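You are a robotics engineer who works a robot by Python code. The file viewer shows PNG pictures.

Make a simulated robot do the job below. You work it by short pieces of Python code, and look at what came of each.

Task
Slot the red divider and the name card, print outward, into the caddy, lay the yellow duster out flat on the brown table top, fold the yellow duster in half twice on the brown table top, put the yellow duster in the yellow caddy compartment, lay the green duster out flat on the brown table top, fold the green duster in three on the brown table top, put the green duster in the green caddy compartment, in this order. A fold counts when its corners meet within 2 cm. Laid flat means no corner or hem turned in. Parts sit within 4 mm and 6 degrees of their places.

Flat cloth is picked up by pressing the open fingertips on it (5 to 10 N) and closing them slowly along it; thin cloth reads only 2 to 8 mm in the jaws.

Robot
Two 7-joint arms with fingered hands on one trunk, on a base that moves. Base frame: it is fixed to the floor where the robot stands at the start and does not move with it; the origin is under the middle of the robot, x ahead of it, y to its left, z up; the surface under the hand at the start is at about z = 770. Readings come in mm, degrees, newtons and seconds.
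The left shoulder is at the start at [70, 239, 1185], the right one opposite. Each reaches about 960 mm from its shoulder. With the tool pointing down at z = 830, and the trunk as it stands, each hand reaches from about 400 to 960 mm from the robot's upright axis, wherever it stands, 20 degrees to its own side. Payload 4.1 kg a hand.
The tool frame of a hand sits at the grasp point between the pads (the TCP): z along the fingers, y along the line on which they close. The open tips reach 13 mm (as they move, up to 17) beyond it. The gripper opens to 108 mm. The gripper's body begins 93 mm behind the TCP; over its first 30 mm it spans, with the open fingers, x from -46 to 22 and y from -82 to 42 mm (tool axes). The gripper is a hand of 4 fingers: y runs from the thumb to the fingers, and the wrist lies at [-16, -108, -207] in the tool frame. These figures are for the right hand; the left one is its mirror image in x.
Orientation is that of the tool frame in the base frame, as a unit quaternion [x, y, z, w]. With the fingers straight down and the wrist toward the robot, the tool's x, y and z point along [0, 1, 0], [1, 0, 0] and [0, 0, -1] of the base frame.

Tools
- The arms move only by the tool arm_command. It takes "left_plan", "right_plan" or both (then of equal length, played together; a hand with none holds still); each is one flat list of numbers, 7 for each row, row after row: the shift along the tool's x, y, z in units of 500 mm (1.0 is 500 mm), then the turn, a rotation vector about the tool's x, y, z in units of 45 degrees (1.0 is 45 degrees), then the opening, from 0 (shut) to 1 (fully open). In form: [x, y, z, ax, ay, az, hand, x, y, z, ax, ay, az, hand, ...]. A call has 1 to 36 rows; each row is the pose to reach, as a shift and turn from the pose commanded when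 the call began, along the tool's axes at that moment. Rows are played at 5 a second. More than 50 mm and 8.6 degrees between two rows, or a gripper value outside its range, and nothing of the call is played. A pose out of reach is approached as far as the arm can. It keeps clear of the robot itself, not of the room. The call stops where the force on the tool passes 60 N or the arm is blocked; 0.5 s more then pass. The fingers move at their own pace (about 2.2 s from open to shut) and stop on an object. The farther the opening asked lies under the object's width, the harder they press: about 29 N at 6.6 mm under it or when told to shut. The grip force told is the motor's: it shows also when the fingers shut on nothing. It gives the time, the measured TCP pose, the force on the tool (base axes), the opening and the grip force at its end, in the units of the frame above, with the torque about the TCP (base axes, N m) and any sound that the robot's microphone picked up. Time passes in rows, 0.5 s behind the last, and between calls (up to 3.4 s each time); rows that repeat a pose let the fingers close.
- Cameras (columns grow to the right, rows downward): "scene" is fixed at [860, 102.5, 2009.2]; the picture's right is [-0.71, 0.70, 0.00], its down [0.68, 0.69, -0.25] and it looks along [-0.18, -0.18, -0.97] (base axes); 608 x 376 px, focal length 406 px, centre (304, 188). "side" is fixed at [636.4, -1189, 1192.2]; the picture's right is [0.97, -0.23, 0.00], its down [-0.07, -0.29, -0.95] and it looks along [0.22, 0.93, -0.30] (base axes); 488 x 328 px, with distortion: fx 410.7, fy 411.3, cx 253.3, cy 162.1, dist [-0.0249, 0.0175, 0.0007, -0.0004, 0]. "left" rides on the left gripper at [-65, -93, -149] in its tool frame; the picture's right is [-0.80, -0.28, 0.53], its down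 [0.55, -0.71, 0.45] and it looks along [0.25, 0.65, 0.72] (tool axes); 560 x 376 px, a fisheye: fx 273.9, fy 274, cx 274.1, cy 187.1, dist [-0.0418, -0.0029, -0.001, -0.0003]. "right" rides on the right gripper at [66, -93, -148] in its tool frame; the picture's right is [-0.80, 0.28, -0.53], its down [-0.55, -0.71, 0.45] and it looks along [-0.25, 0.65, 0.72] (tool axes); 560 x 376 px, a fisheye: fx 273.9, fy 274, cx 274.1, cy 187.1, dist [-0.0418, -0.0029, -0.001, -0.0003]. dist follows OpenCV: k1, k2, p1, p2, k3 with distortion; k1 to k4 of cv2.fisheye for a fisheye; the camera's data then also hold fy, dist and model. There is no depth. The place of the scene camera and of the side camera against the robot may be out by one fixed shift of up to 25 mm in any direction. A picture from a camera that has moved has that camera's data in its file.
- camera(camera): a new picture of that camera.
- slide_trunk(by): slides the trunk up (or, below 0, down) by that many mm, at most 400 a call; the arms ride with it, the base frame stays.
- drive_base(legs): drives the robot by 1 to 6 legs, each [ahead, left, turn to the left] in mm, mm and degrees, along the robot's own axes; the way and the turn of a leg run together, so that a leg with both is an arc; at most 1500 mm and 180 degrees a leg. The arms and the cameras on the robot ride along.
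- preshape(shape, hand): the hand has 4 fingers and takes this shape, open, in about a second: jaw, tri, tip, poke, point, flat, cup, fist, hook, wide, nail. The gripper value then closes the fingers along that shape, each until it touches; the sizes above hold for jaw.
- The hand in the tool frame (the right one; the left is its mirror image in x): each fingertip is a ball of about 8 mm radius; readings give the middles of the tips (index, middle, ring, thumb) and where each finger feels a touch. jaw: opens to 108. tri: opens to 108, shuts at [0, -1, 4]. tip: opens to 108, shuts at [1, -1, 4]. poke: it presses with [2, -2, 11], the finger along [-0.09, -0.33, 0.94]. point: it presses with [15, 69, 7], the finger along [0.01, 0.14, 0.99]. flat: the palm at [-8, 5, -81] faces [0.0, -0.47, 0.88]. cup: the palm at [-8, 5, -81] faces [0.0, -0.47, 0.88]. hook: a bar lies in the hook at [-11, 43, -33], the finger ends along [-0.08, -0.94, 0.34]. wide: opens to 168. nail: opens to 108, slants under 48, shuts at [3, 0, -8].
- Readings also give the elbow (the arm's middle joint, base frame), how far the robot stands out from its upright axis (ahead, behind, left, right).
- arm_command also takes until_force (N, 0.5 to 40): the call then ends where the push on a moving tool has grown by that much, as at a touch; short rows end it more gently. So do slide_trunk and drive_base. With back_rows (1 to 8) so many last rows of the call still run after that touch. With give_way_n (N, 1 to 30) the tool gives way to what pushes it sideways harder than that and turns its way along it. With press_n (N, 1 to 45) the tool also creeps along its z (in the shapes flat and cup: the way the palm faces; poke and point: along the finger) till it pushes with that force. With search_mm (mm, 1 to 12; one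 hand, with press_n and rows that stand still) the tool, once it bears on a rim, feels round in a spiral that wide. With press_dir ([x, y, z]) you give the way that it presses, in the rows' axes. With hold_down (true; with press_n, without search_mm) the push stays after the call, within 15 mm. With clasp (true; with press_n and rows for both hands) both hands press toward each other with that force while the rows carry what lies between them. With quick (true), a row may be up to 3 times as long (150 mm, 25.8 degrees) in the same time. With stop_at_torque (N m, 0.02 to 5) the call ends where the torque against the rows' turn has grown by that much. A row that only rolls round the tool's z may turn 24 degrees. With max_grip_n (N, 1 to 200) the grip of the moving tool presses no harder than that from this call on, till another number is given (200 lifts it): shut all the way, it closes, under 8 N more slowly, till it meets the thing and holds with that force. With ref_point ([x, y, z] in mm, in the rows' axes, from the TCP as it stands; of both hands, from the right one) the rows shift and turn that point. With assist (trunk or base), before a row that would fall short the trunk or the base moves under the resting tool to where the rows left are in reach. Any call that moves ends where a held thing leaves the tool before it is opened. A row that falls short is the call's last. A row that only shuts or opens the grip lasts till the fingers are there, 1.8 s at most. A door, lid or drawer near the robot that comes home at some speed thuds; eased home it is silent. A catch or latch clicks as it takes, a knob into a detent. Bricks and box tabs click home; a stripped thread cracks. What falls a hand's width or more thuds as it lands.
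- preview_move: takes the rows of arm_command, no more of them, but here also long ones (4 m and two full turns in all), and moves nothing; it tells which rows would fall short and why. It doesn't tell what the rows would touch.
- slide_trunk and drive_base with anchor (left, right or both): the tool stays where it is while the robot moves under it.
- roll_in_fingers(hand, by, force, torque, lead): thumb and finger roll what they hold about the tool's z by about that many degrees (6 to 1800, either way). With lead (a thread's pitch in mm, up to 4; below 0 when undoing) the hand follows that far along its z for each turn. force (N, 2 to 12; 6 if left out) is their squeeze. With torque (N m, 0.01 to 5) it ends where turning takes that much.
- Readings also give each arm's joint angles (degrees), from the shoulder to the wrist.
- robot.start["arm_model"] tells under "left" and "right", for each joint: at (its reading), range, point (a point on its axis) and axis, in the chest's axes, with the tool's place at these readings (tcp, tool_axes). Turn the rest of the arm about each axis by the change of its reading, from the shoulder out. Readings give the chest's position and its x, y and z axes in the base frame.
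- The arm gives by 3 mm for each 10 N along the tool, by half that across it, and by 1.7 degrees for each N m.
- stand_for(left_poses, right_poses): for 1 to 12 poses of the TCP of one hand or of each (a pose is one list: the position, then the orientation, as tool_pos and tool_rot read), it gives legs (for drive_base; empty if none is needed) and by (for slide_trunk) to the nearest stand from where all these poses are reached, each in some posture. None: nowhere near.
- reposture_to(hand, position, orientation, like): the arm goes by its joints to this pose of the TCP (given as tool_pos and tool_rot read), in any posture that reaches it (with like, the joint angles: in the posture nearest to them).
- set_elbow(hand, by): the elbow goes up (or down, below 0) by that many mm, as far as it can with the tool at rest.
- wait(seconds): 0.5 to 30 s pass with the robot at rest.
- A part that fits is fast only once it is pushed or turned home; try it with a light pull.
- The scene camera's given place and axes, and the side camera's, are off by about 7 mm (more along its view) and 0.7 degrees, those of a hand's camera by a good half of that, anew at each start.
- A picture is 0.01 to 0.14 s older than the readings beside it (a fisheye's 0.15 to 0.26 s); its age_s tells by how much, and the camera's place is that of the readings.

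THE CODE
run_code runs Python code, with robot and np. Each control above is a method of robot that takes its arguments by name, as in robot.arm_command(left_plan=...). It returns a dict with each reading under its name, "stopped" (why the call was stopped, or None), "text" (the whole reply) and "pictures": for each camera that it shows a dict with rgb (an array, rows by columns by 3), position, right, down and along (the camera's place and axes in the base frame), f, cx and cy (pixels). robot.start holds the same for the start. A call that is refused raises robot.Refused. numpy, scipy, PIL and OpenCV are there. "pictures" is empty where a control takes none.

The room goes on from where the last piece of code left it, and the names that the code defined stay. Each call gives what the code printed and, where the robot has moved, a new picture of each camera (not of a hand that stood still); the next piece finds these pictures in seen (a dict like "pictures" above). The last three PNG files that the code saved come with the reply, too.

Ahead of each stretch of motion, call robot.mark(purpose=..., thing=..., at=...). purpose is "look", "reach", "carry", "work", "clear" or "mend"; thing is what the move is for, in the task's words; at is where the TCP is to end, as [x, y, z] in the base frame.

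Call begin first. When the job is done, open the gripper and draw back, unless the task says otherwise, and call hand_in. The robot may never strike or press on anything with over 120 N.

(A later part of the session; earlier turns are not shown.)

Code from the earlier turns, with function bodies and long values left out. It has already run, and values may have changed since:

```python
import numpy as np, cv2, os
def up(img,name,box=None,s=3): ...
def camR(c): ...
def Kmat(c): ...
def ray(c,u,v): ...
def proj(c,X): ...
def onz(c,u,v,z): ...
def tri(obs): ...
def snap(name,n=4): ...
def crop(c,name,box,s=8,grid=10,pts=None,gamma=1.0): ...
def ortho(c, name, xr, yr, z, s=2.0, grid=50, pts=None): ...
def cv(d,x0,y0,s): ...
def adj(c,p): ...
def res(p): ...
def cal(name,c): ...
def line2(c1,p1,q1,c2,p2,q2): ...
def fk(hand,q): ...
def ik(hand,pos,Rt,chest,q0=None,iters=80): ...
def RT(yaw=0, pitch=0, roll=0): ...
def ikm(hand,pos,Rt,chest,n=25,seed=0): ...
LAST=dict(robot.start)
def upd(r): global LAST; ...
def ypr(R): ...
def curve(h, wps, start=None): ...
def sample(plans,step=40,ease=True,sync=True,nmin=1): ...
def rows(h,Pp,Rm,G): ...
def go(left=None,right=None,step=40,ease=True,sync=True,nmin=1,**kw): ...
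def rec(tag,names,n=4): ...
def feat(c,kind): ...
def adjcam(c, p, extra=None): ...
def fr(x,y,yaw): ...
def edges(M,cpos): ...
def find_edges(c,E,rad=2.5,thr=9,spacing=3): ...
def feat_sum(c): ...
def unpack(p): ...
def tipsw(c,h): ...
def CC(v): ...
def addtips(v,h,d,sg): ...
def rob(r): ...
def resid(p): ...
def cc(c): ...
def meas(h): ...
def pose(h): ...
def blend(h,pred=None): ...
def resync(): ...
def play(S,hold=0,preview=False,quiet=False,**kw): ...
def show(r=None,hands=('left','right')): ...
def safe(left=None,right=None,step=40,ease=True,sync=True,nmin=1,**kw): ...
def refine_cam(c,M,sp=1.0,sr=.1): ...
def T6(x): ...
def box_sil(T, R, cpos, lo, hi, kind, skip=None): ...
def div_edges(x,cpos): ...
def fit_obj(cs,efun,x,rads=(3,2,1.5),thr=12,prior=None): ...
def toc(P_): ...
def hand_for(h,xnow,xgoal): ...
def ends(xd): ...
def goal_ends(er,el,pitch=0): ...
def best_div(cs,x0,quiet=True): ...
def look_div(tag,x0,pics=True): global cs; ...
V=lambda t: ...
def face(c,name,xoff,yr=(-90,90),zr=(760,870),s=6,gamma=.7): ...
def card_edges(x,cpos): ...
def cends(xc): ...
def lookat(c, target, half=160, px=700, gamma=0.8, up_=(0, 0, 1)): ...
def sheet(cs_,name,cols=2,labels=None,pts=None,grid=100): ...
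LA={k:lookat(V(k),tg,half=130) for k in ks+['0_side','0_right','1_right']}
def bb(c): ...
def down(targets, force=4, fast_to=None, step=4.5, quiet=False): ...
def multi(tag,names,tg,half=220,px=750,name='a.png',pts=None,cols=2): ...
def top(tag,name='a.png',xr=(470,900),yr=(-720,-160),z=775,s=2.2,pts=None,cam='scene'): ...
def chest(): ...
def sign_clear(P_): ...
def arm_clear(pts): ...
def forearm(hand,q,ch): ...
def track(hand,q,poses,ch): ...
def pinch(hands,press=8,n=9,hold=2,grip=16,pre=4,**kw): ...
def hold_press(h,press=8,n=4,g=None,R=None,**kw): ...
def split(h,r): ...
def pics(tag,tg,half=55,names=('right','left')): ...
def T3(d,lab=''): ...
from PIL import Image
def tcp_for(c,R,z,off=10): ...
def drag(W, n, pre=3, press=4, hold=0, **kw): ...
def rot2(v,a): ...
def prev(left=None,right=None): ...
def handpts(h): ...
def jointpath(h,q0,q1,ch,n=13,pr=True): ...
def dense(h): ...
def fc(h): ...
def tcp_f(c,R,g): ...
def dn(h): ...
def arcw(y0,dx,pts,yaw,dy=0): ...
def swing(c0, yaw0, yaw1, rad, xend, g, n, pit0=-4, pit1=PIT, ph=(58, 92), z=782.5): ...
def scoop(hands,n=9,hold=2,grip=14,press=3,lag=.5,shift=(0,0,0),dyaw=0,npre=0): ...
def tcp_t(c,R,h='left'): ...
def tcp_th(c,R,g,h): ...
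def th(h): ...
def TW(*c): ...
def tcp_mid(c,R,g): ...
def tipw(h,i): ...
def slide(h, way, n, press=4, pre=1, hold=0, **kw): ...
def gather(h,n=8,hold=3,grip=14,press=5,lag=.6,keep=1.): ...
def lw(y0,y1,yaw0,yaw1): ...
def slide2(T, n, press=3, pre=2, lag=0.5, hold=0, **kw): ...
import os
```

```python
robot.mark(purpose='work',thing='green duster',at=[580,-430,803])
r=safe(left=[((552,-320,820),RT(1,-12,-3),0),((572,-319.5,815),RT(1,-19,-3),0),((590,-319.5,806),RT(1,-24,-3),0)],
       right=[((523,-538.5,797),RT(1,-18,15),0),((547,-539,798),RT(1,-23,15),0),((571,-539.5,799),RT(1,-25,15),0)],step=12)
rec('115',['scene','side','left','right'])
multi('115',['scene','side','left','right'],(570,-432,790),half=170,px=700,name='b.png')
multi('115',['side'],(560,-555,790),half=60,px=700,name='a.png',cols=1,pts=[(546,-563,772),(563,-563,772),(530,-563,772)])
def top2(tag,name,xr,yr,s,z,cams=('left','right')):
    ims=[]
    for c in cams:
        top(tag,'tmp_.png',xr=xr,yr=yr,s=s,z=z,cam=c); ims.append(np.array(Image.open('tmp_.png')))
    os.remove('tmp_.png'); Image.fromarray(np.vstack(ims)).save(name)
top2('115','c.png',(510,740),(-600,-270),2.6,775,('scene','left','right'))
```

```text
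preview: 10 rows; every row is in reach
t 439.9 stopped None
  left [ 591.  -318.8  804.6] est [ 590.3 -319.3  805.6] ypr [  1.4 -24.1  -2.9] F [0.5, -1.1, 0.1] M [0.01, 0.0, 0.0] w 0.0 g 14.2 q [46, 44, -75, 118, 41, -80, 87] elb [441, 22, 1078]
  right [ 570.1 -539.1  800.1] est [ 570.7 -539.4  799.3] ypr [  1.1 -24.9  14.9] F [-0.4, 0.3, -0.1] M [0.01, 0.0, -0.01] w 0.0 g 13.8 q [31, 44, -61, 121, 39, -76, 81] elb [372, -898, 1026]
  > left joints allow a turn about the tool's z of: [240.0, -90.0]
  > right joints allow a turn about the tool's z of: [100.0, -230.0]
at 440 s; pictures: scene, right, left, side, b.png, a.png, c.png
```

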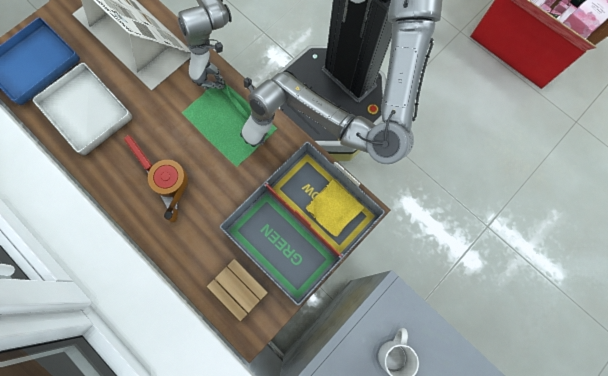

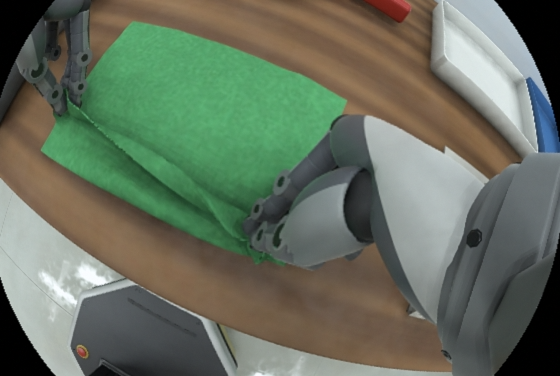

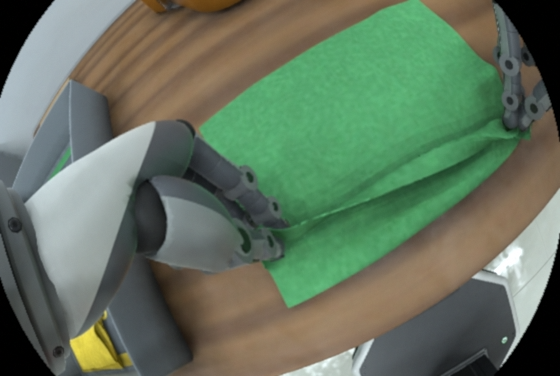

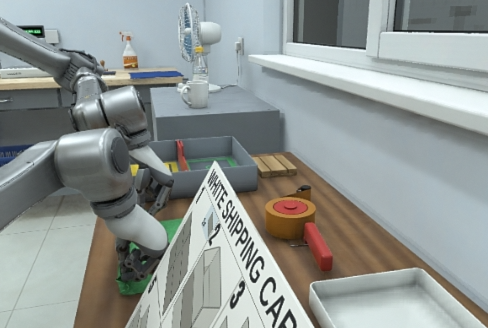

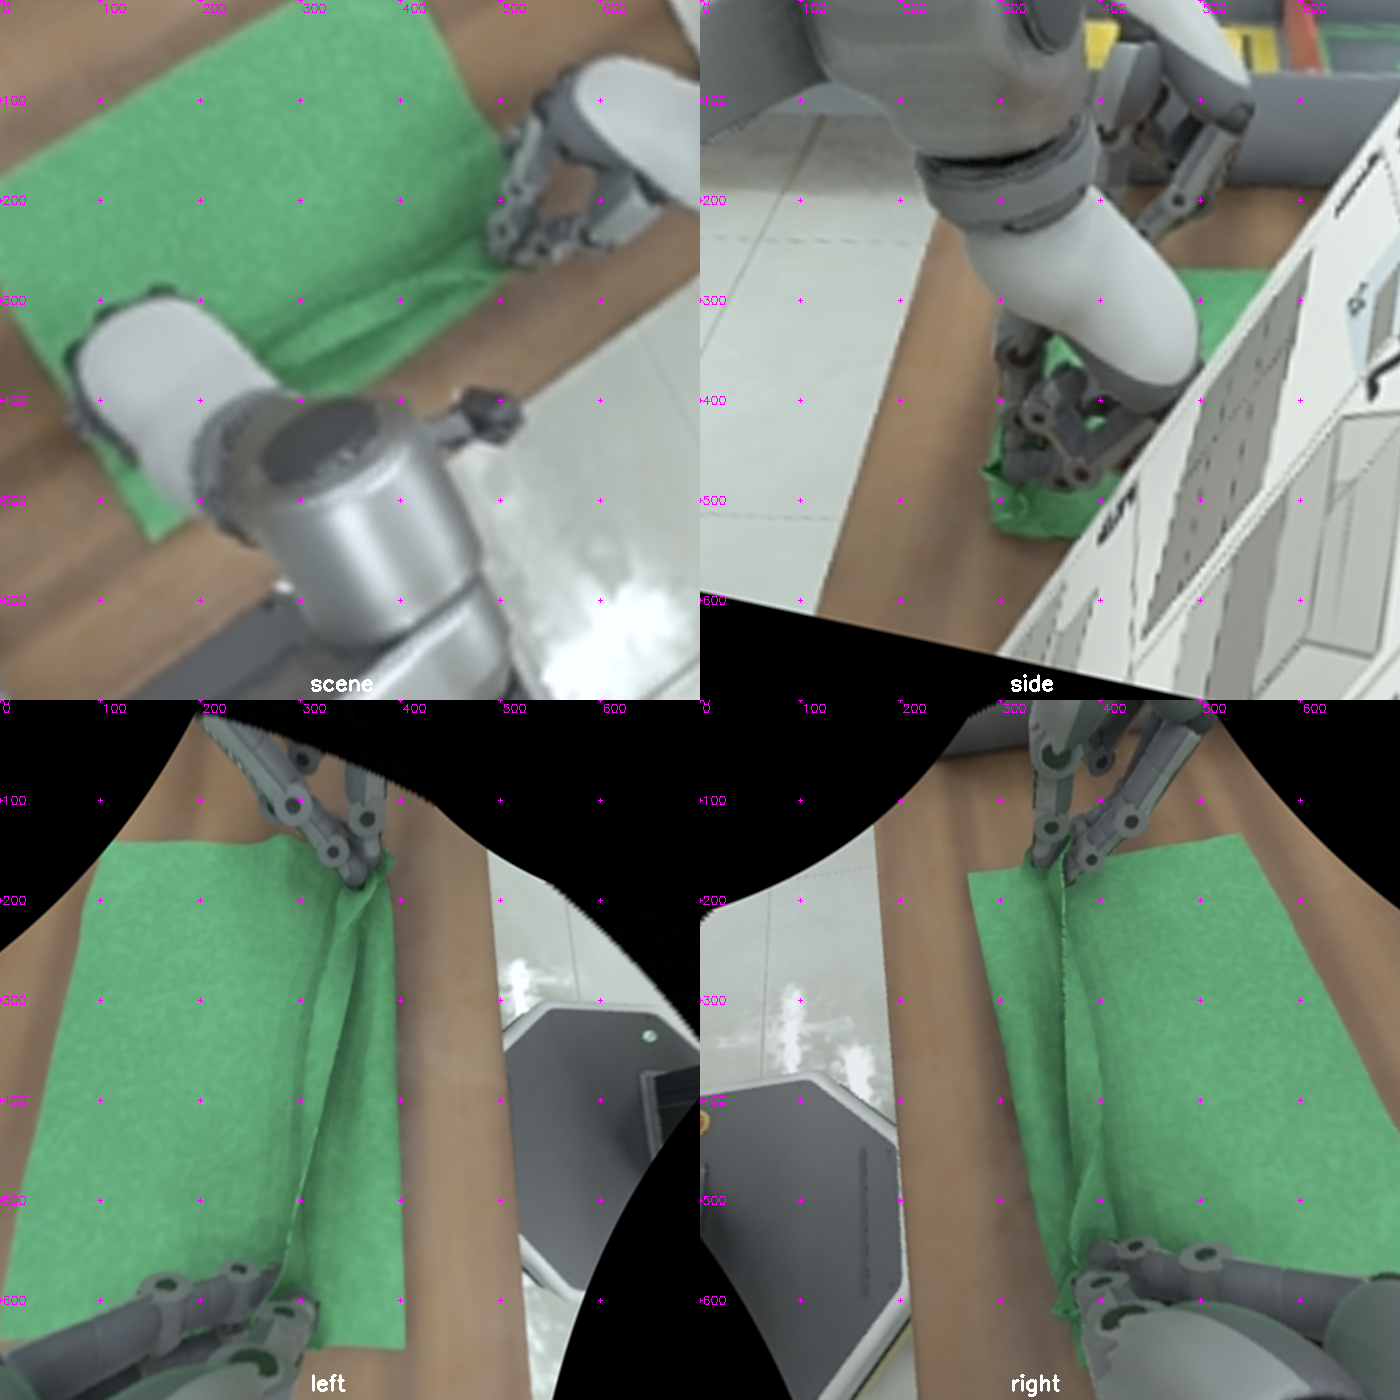

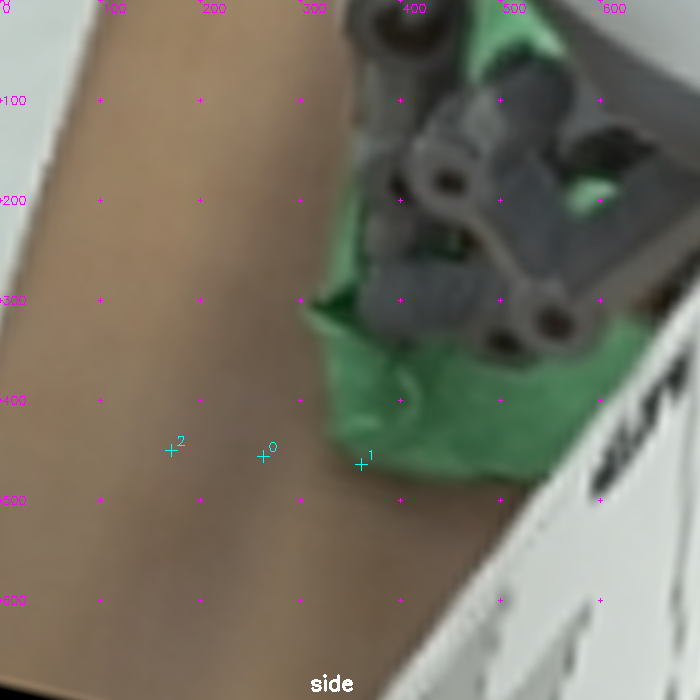

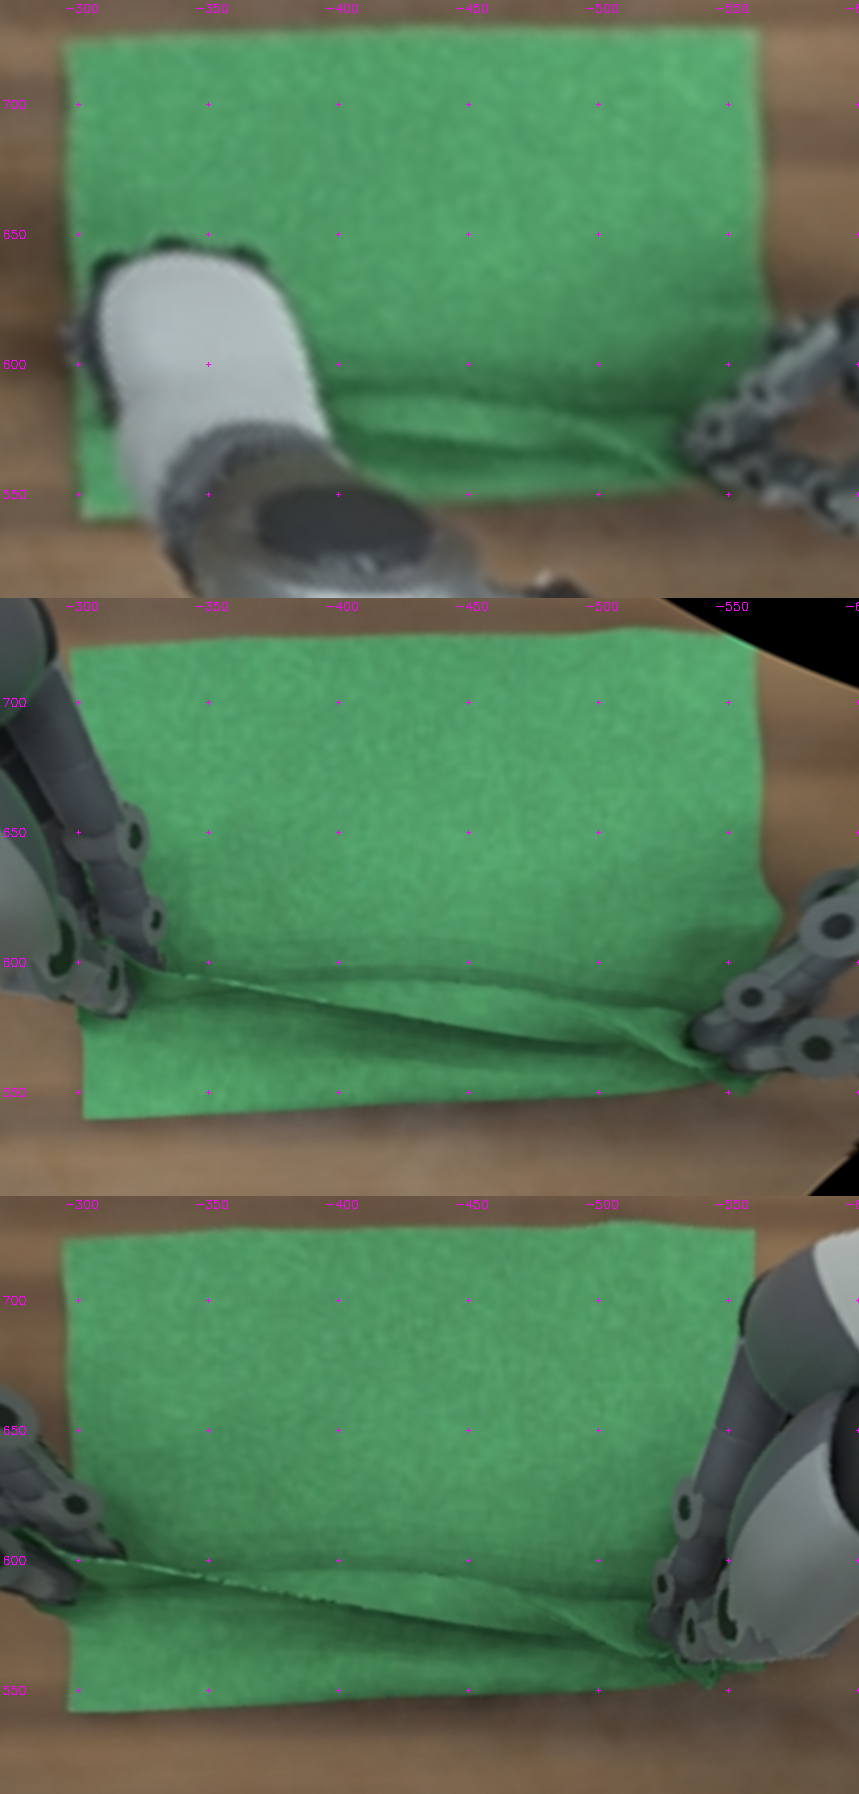

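```python
robot.mark(purpose='work',thing='green duster',at=[600,-430,796])
pl,Rl=pose('left'); pr,Rr=pose('right')
rowsL=[];rowsR=[]
for a in (.3,.65,.92,1.):
    rowsL.append((pl+(np.array([602,-319.5,796])-pl)*a,RT(1,-24-3*a,-3),0))
    rowsR.append((pr+(np.array([597,-540.5,796])-pr)*a,RT(1,-25-2*a,15),0))
tl=rowsL[-1][0]+rowsL[-1][1]@np.array([0,-8,3.]); tr=rowsR[-1][0]+rowsR[-1][1]@np.array([0,-8,3.]); print(tl,tr)
Gs=[.08,.17,.26,.35,.42,.42]; Gl=[.01,.09,.18,.27,.36,.42]; Pt=[-25,-18,-11,-4,1,3]
for i,(g,gl,pt) in enumerate(zip(Gs,Gl,Pt)):
    a=(i+1)/6
    R1=RT(1,pt,-3*(1-a)); R2=RT(1,pt,15-7*a)
    rowsL.append((tcp_th(tl+[8*a,0,-2*a],R1,gl,'left'),R1,g)); rowsR.append((tcp_th(tr+[8*a,0,-1*a],R2,gl,'right'),R2,g))
    print(i,(rowsL[-1][0]+R1@[0,gl*54+8,4]).round(),(rowsR[-1][0]+R2@[-10,gl*54+8,4]).round(),(rowsR[-1][0]+R2@[10,gl*54+8,4]).round())
def mk(rw): return (np.array([a[0] for a in rw]),np.array([a[1] for a in rw]),np.array([a[2] for a in rw]))
S={'left':mk(rowsL),'right':mk(rowsR)}
if play(S,preview=True): r=play(S)
print(th('left'),th('right'))
rec('116',['scene','side','left','right'])
multi('116',['scene','side','left','right'],(590,-432,780),half=170,px=700,name='b.png')
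top2('116','c.png',(510,740),(-600,-270),2.6,775,('scene','left','right'))
```

```text
[ 593.51587579 -319.80512272  796.96256771] [ 588.54411932 -539.87102253  797.04998536]
0 [ 610. -320.  789.] [ 604. -549.  787.] [ 606. -530.  791.]
1 [ 620. -320.  787.] [ 615. -548.  786.] [ 616. -529.  790.]
2 [ 632. -320.  788.] [ 627. -548.  787.] [ 627. -528.  791.]
3 [ 644. -321.  792.] [ 639. -547.  791.] [ 639. -527.  794.]
4 [ 655. -321.  795.] [ 650. -546.  795.] [ 650. -526.  798.]
5 [ 663. -322.  797.] [ 658. -546.  797.] [ 658. -526.  800.]
preview: 10 rows; every row is in reach
t 442.5 stopped None
  left [ 631.7 -321.   799.1] est [ 631.9 -321.8  799.4] ypr [1.2 3.1 0.1] F [-0.4, 0.0, -0.2] M [0.04, 0.01, -0.02] w 39.7 g 0.3 q [40, 42, -82, 117, 4, -80, 95] elb [415, 15, 1042]
  right [ 626.6 -535.4  800.8] est [ 626.8 -536.4  801. ] ypr [0.9 2.9 8. ] F [0.4, 0.1, -0.1] M [-0.01, -0.03, 0.03] w 48.0 g 0.2 q [27, 41, -67, 118, 2, -72, 83] elb [348, -878, 997]
  > left joints allow a turn about the tool's z of: [360.0, -50.0]
  > right joints allow a turn about the tool's z of: [60.0, -350.0]
[ 603.55897764 -320.37289913  793.92271715] [ 598.30259171 -539.05791154  796.13982373]
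at 443 s; pictures: scene, right, left, side, b.png, c.png
```

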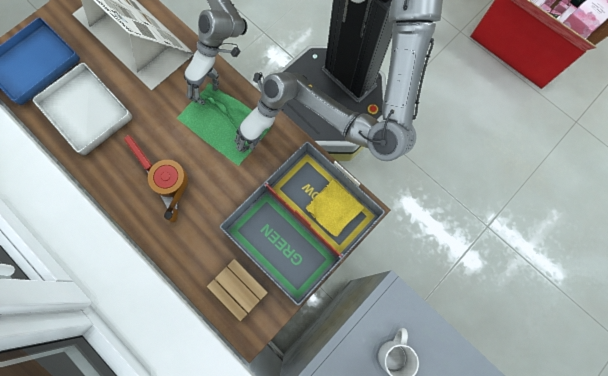

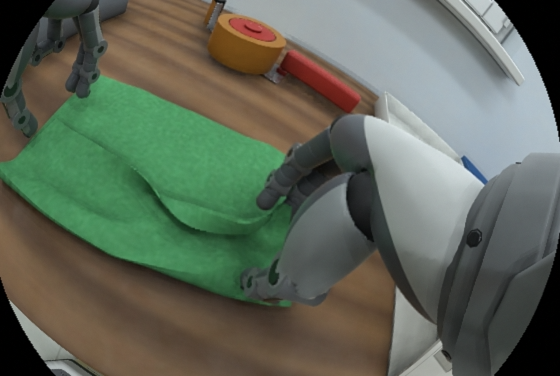

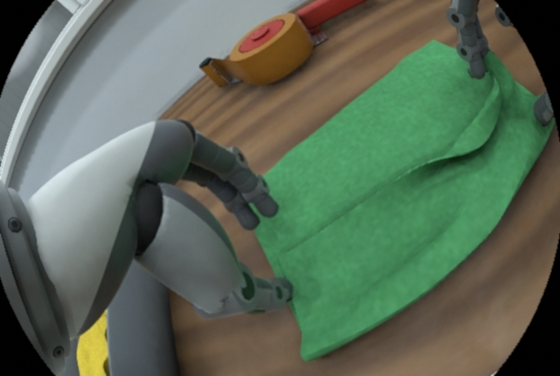

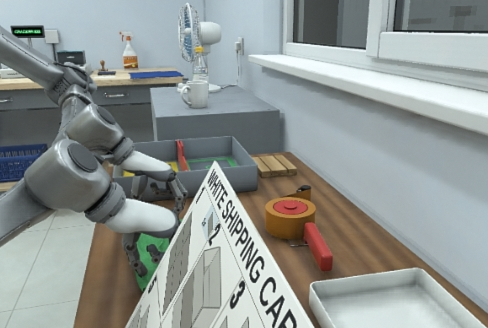

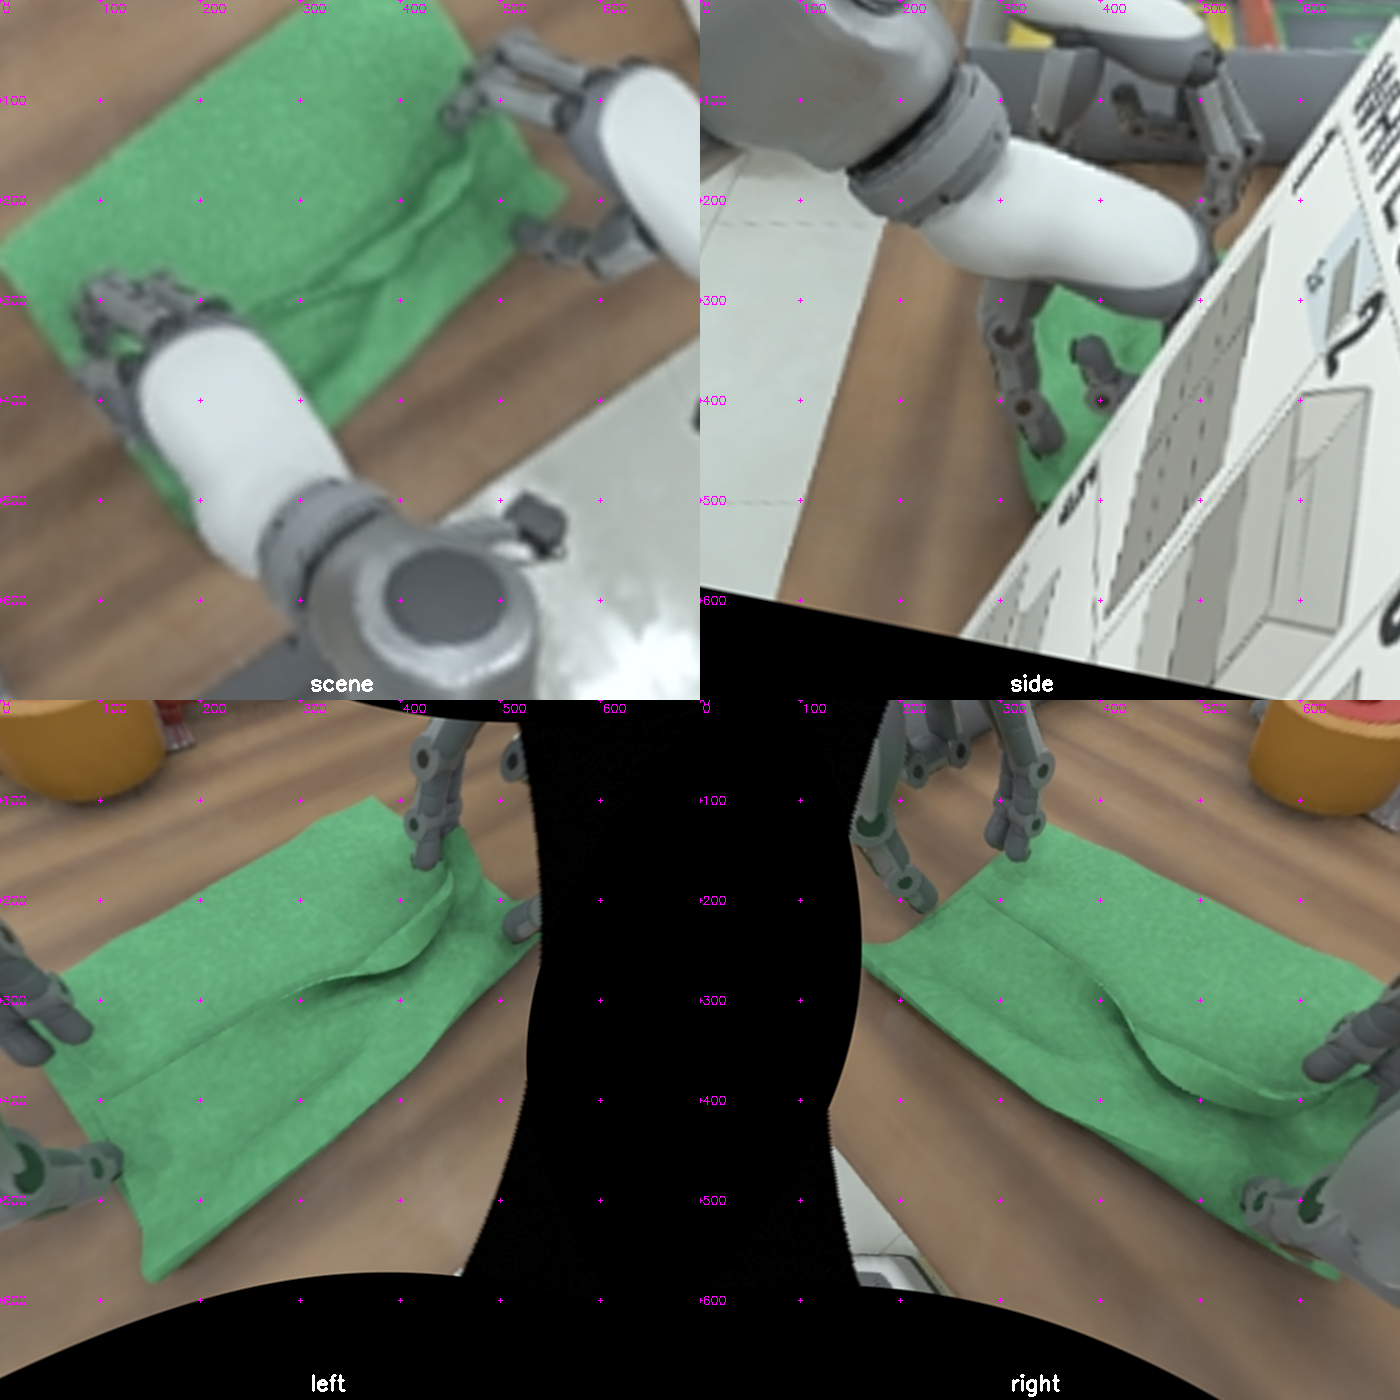

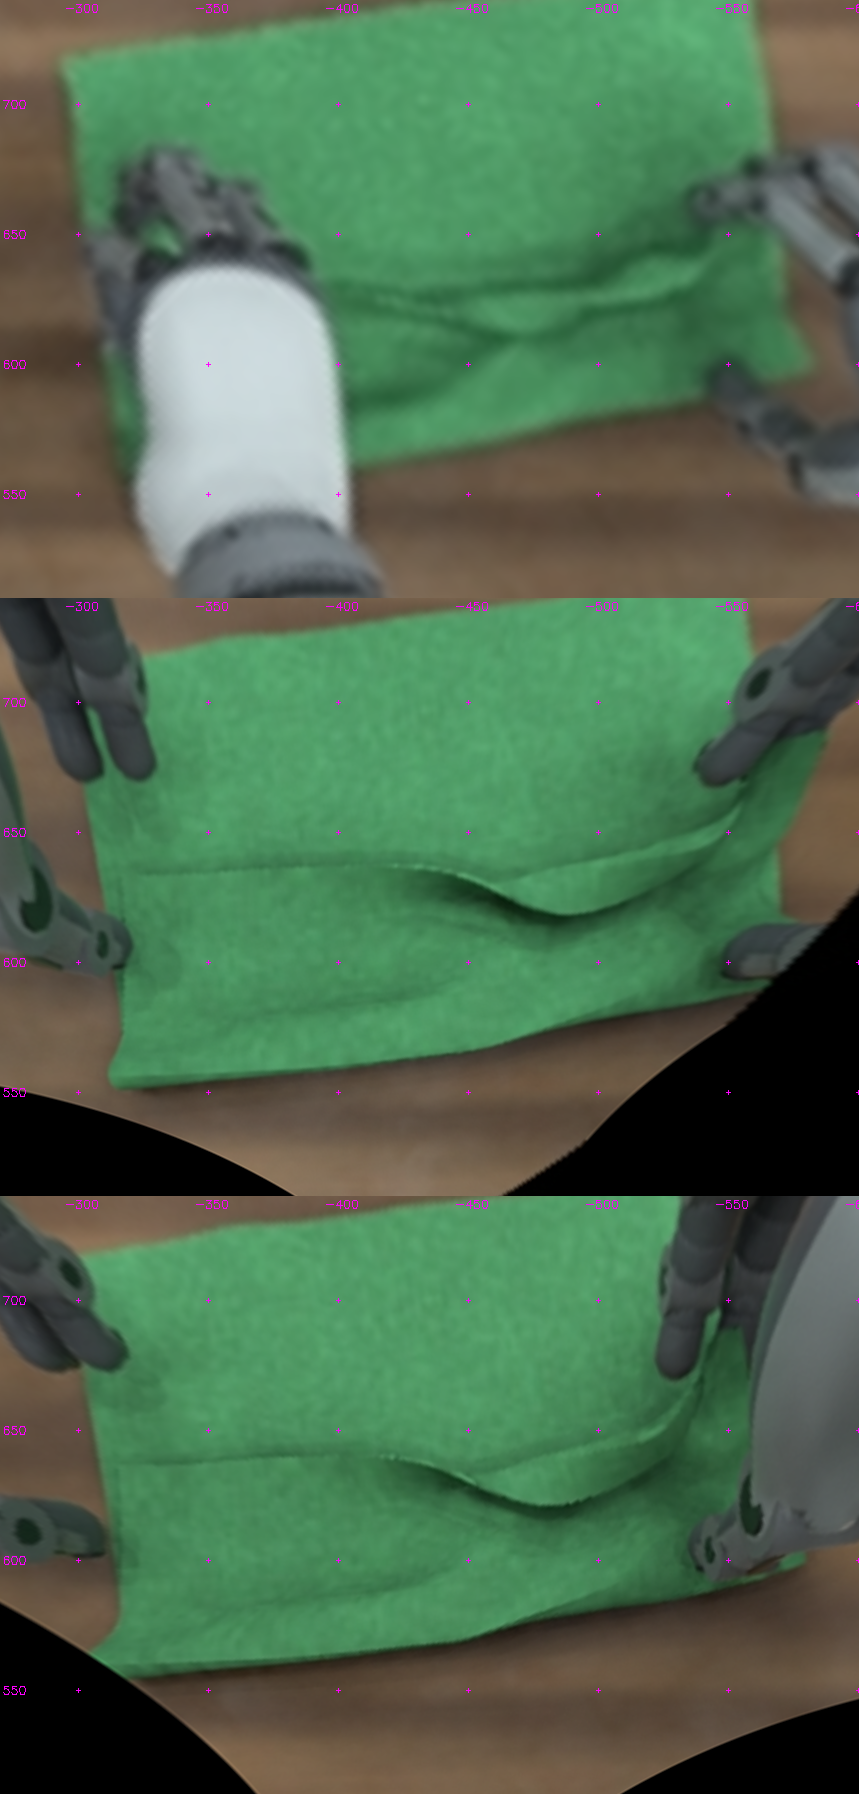

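```python
multi('116',['scene','left','right'],(650,-545,790),half=55,px=640,name='a.png',cols=3)
top('116','b.png',xr=(520,790),yr=(-620,-270),s=3,z=773)
print(LAST['right_fingertips'],[tipw('right',i).round(1) for i in range(4)])
print(LAST['text'])
```

```text
[[8.9, 35.4, 1.4], [-10.1, 37.7, 2.3], [-26.4, -7.0, -60.5], [-2.6, -28.8, 3.0]] [array([ 662.1, -526.8,  802.7]), array([ 664.9, -545.4,  799.2]), array([ 617.5, -571.1,  856.8]), array([ 598.3, -539.1,  796.1])]
t: 442.5
left_tool_pos: [631.7, -321.0, 799.1]
left_tool_rot: [0.699, 0.714, 0.02, 0.018]
left_contact_force: [-0.4, 0.0, -0.2]
left_moment: [0.04, 0.01, -0.02]
left_width: 39.7
left_grip_force: 0.3
left_shape: tri
left_fingertips: [[-9.4, 28.6, 4.0], [8.6, 29.4, 3.3], [26.8, -7.3, -59.8], [2.0, -28.6, 4.0]]
left_joint angles: [40.2, 41.7, -81.9, 116.7, 3.8, -80.2, 94.7]
left_elbow: [414.6, 15.0, 1042.1]
right_tool_pos: [626.6, -535.4, 800.8]
right_tool_rot: [0.698, 0.712, 0.067, -0.032]
right_contact_force: [0.4, 0.1, -0.1]
right_moment: [-0.01, -0.03, 0.03]
right_width: 48.0
right_grip_force: 0.2
right_shape: tri
right_fingertips: [[8.9, 35.4, 1.4], [-10.1, 37.7, 2.3], [-26.4, -7.0, -60.5], [-2.6, -28.8, 3.0]]
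right_joint angles: [26.9, 40.8, -66.8, 117.7, 1.5, -71.5, 83.3]
right_elbow: [348.1, -877.7, 996.9]
left joints allow a turn about the tool's z of: [360.0, -50.0]
right joints allow a turn about the tool's z of: [60.0, -350.0]
trunk travel left (down, up): [-766.0, 174.0]
robot x, y, heading: [93.8, -426.3, 0.0]
stands out: [606.0, 289.0, 511.0, 526.0]
chest position: [98.1, -428.8, 1260.0]
chest axes: [[1.0, -0.0014, -0.0034], [0.0014, 1.0, 0.0001], [0.0034, -0.0001, 1.0]]
at 443 s; pictures: a.png, b.png
```

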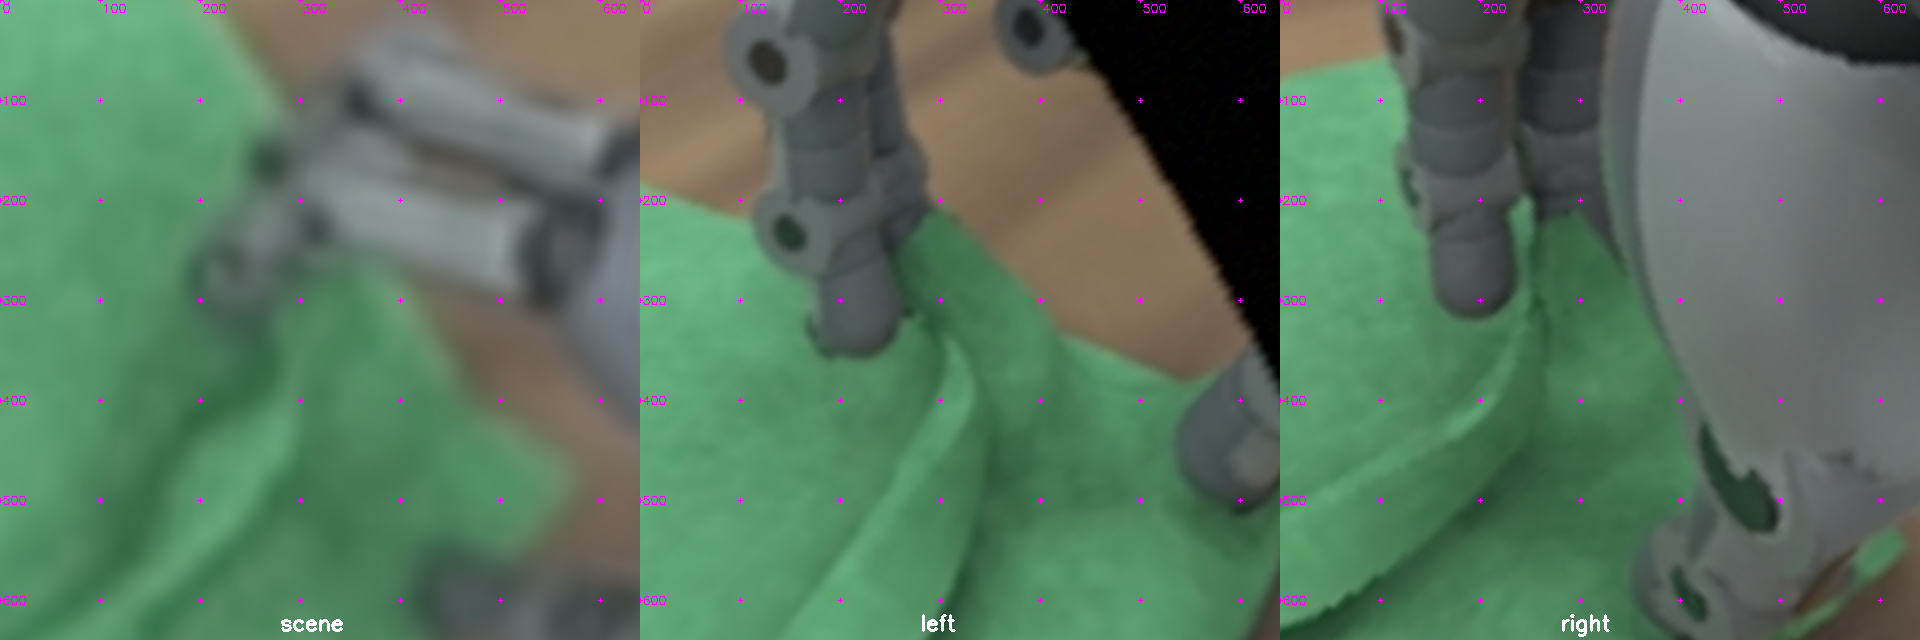

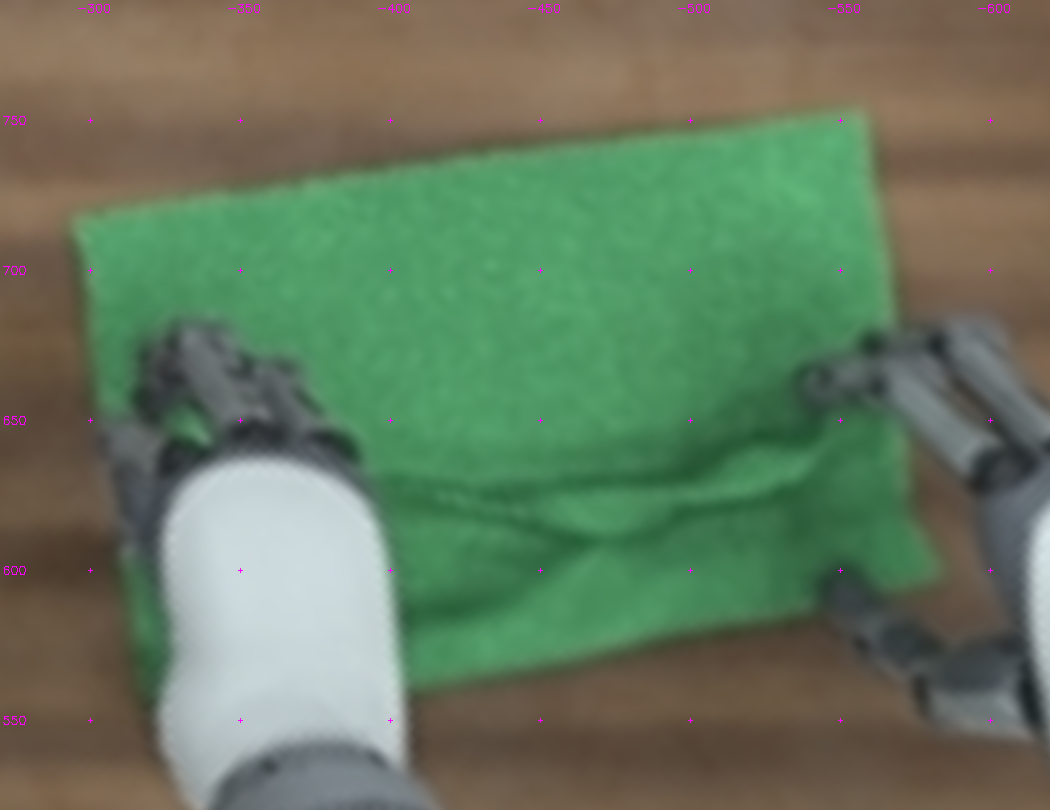

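```python
C=T3({'116_left':(295,207),'116_right':(298,212)},'corner tip'); print(C-tipw('right',1))
multi('116',['scene','left','right'],(590,-330,780),half=60,px=640,name='a.png',cols=3)
multi('116',['scene','left','right'],(610,-470,780),half=70,px=640,name='b.png',cols=3)
```

```text
corner tip [ 653.8 -542.9  813.3] [[-2, -2], [1, 3]]
[-11.03467255   2.59404935  14.01226147]
at 443 s; pictures: a.png, b.png
```

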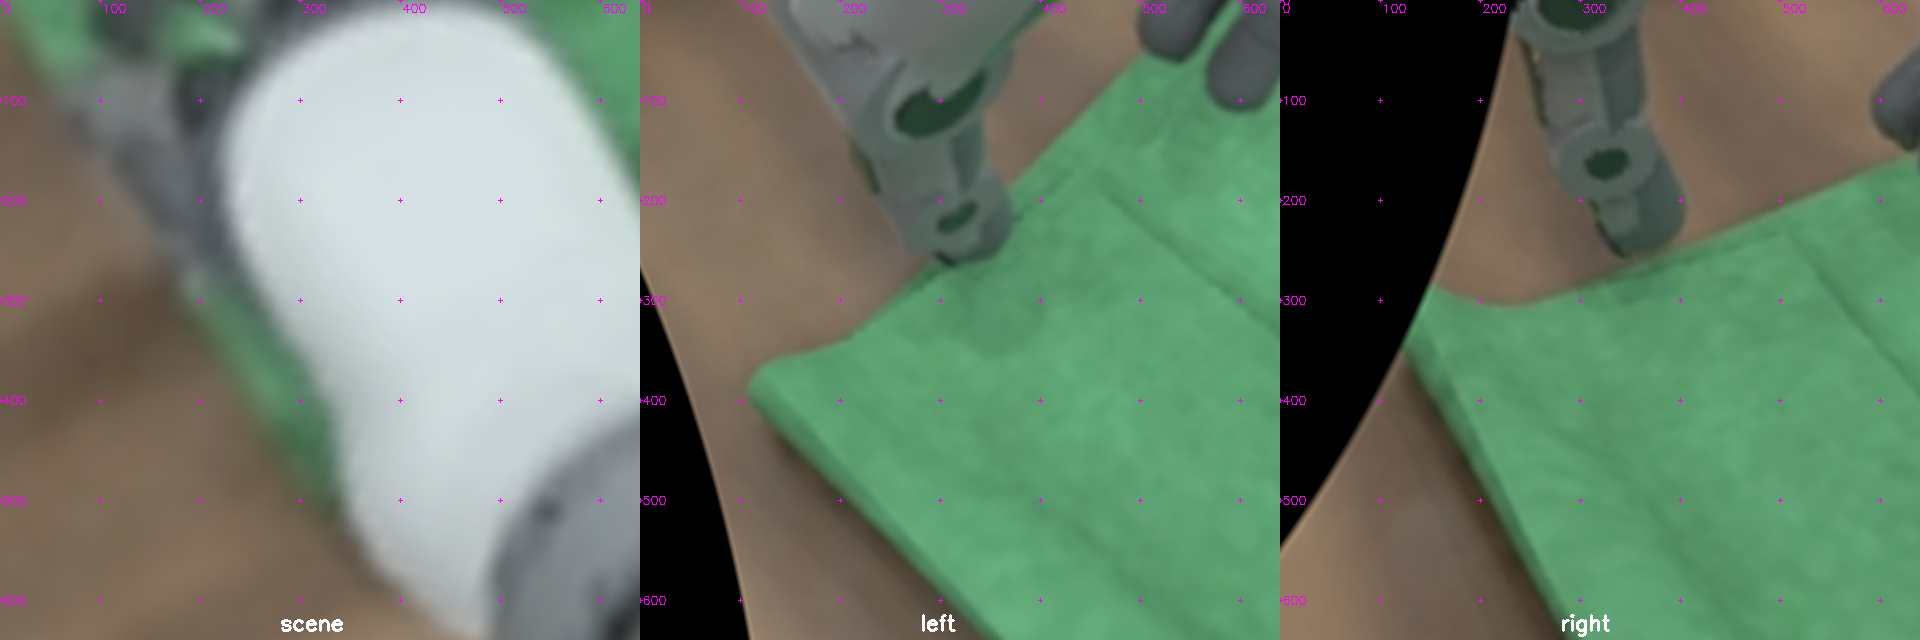

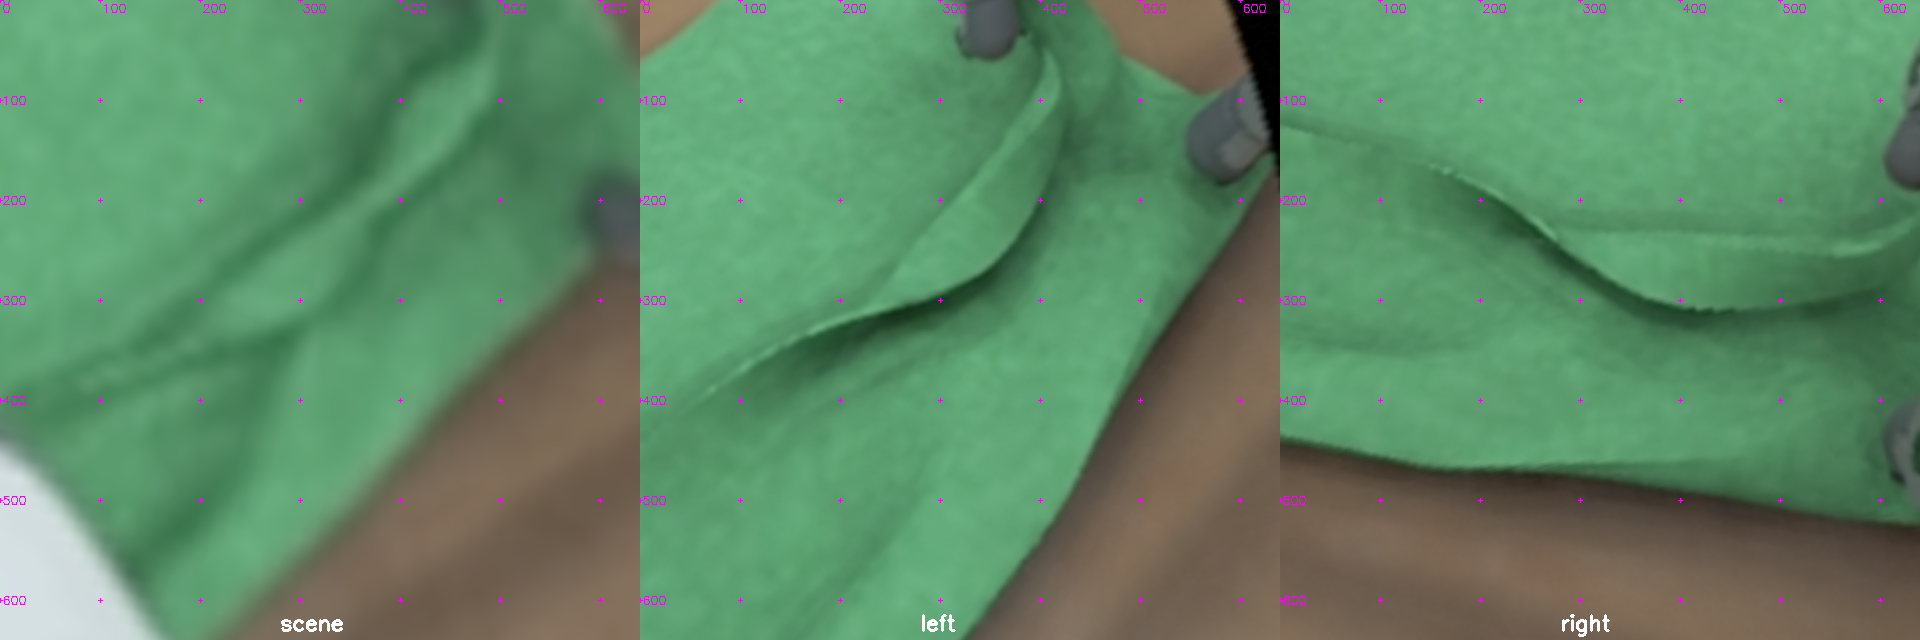

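```python
def tcp_mid(c,R): return np.array(c,float)-R@np.array(LAST['right_fingertips'][1])
R2=RT(5,-10,2); p2=tcp_mid((662,-568,793),R2); print(p2)
robot.mark(purpose='mend',thing='green duster',at=p2.round().tolist())
r=safe(right=[(p2,R2,.42)],step=8,nmin=5)
print(LAST['right_fingertips'],[tipw('right',i).round(1) for i in range(4)])
rec('117',['scene','side','left','right'])
multi('117',['scene','left','right'],(630,-560,780),half=70,px=640,name='a.png',cols=3)
top2('117','c.png',(530,780),(-620,-270),2.4,775,('scene','left','right'))
```

```text
[ 624.59989132 -561.22025677  802.1573442 ]
preview: 12 rows; every row is in reach
t 445.8 stopped None
  right [ 625.7 -561.9  801.6] est [ 624.9 -561.4  802. ] ypr [ 5.1 -9.8  2.2] F [0.4, 0.6, 0.7] M [-0.01, 0.02, 0.0] w 47.3 g 0.0 q [34, 43, -66, 118, 22, -77, 74] elb [388, -889, 1029]
  > right joints allow a turn about the tool's z of: [50.0, -240.0]
[[9.0, 31.3, 5.7], [-9.8, 31.2, 3.9], [-26.4, -7.0, -60.5], [-3.2, -31.3, 3.2]] [array([ 653.9, -549.6,  791.3]), array([ 655.7, -568.4,  792.4]), array([ 630.8, -589.6,  861.8]), array([ 593.9, -567.2,  804.1])]
at 446 s; pictures: scene, right, side, a.png, c.png
```

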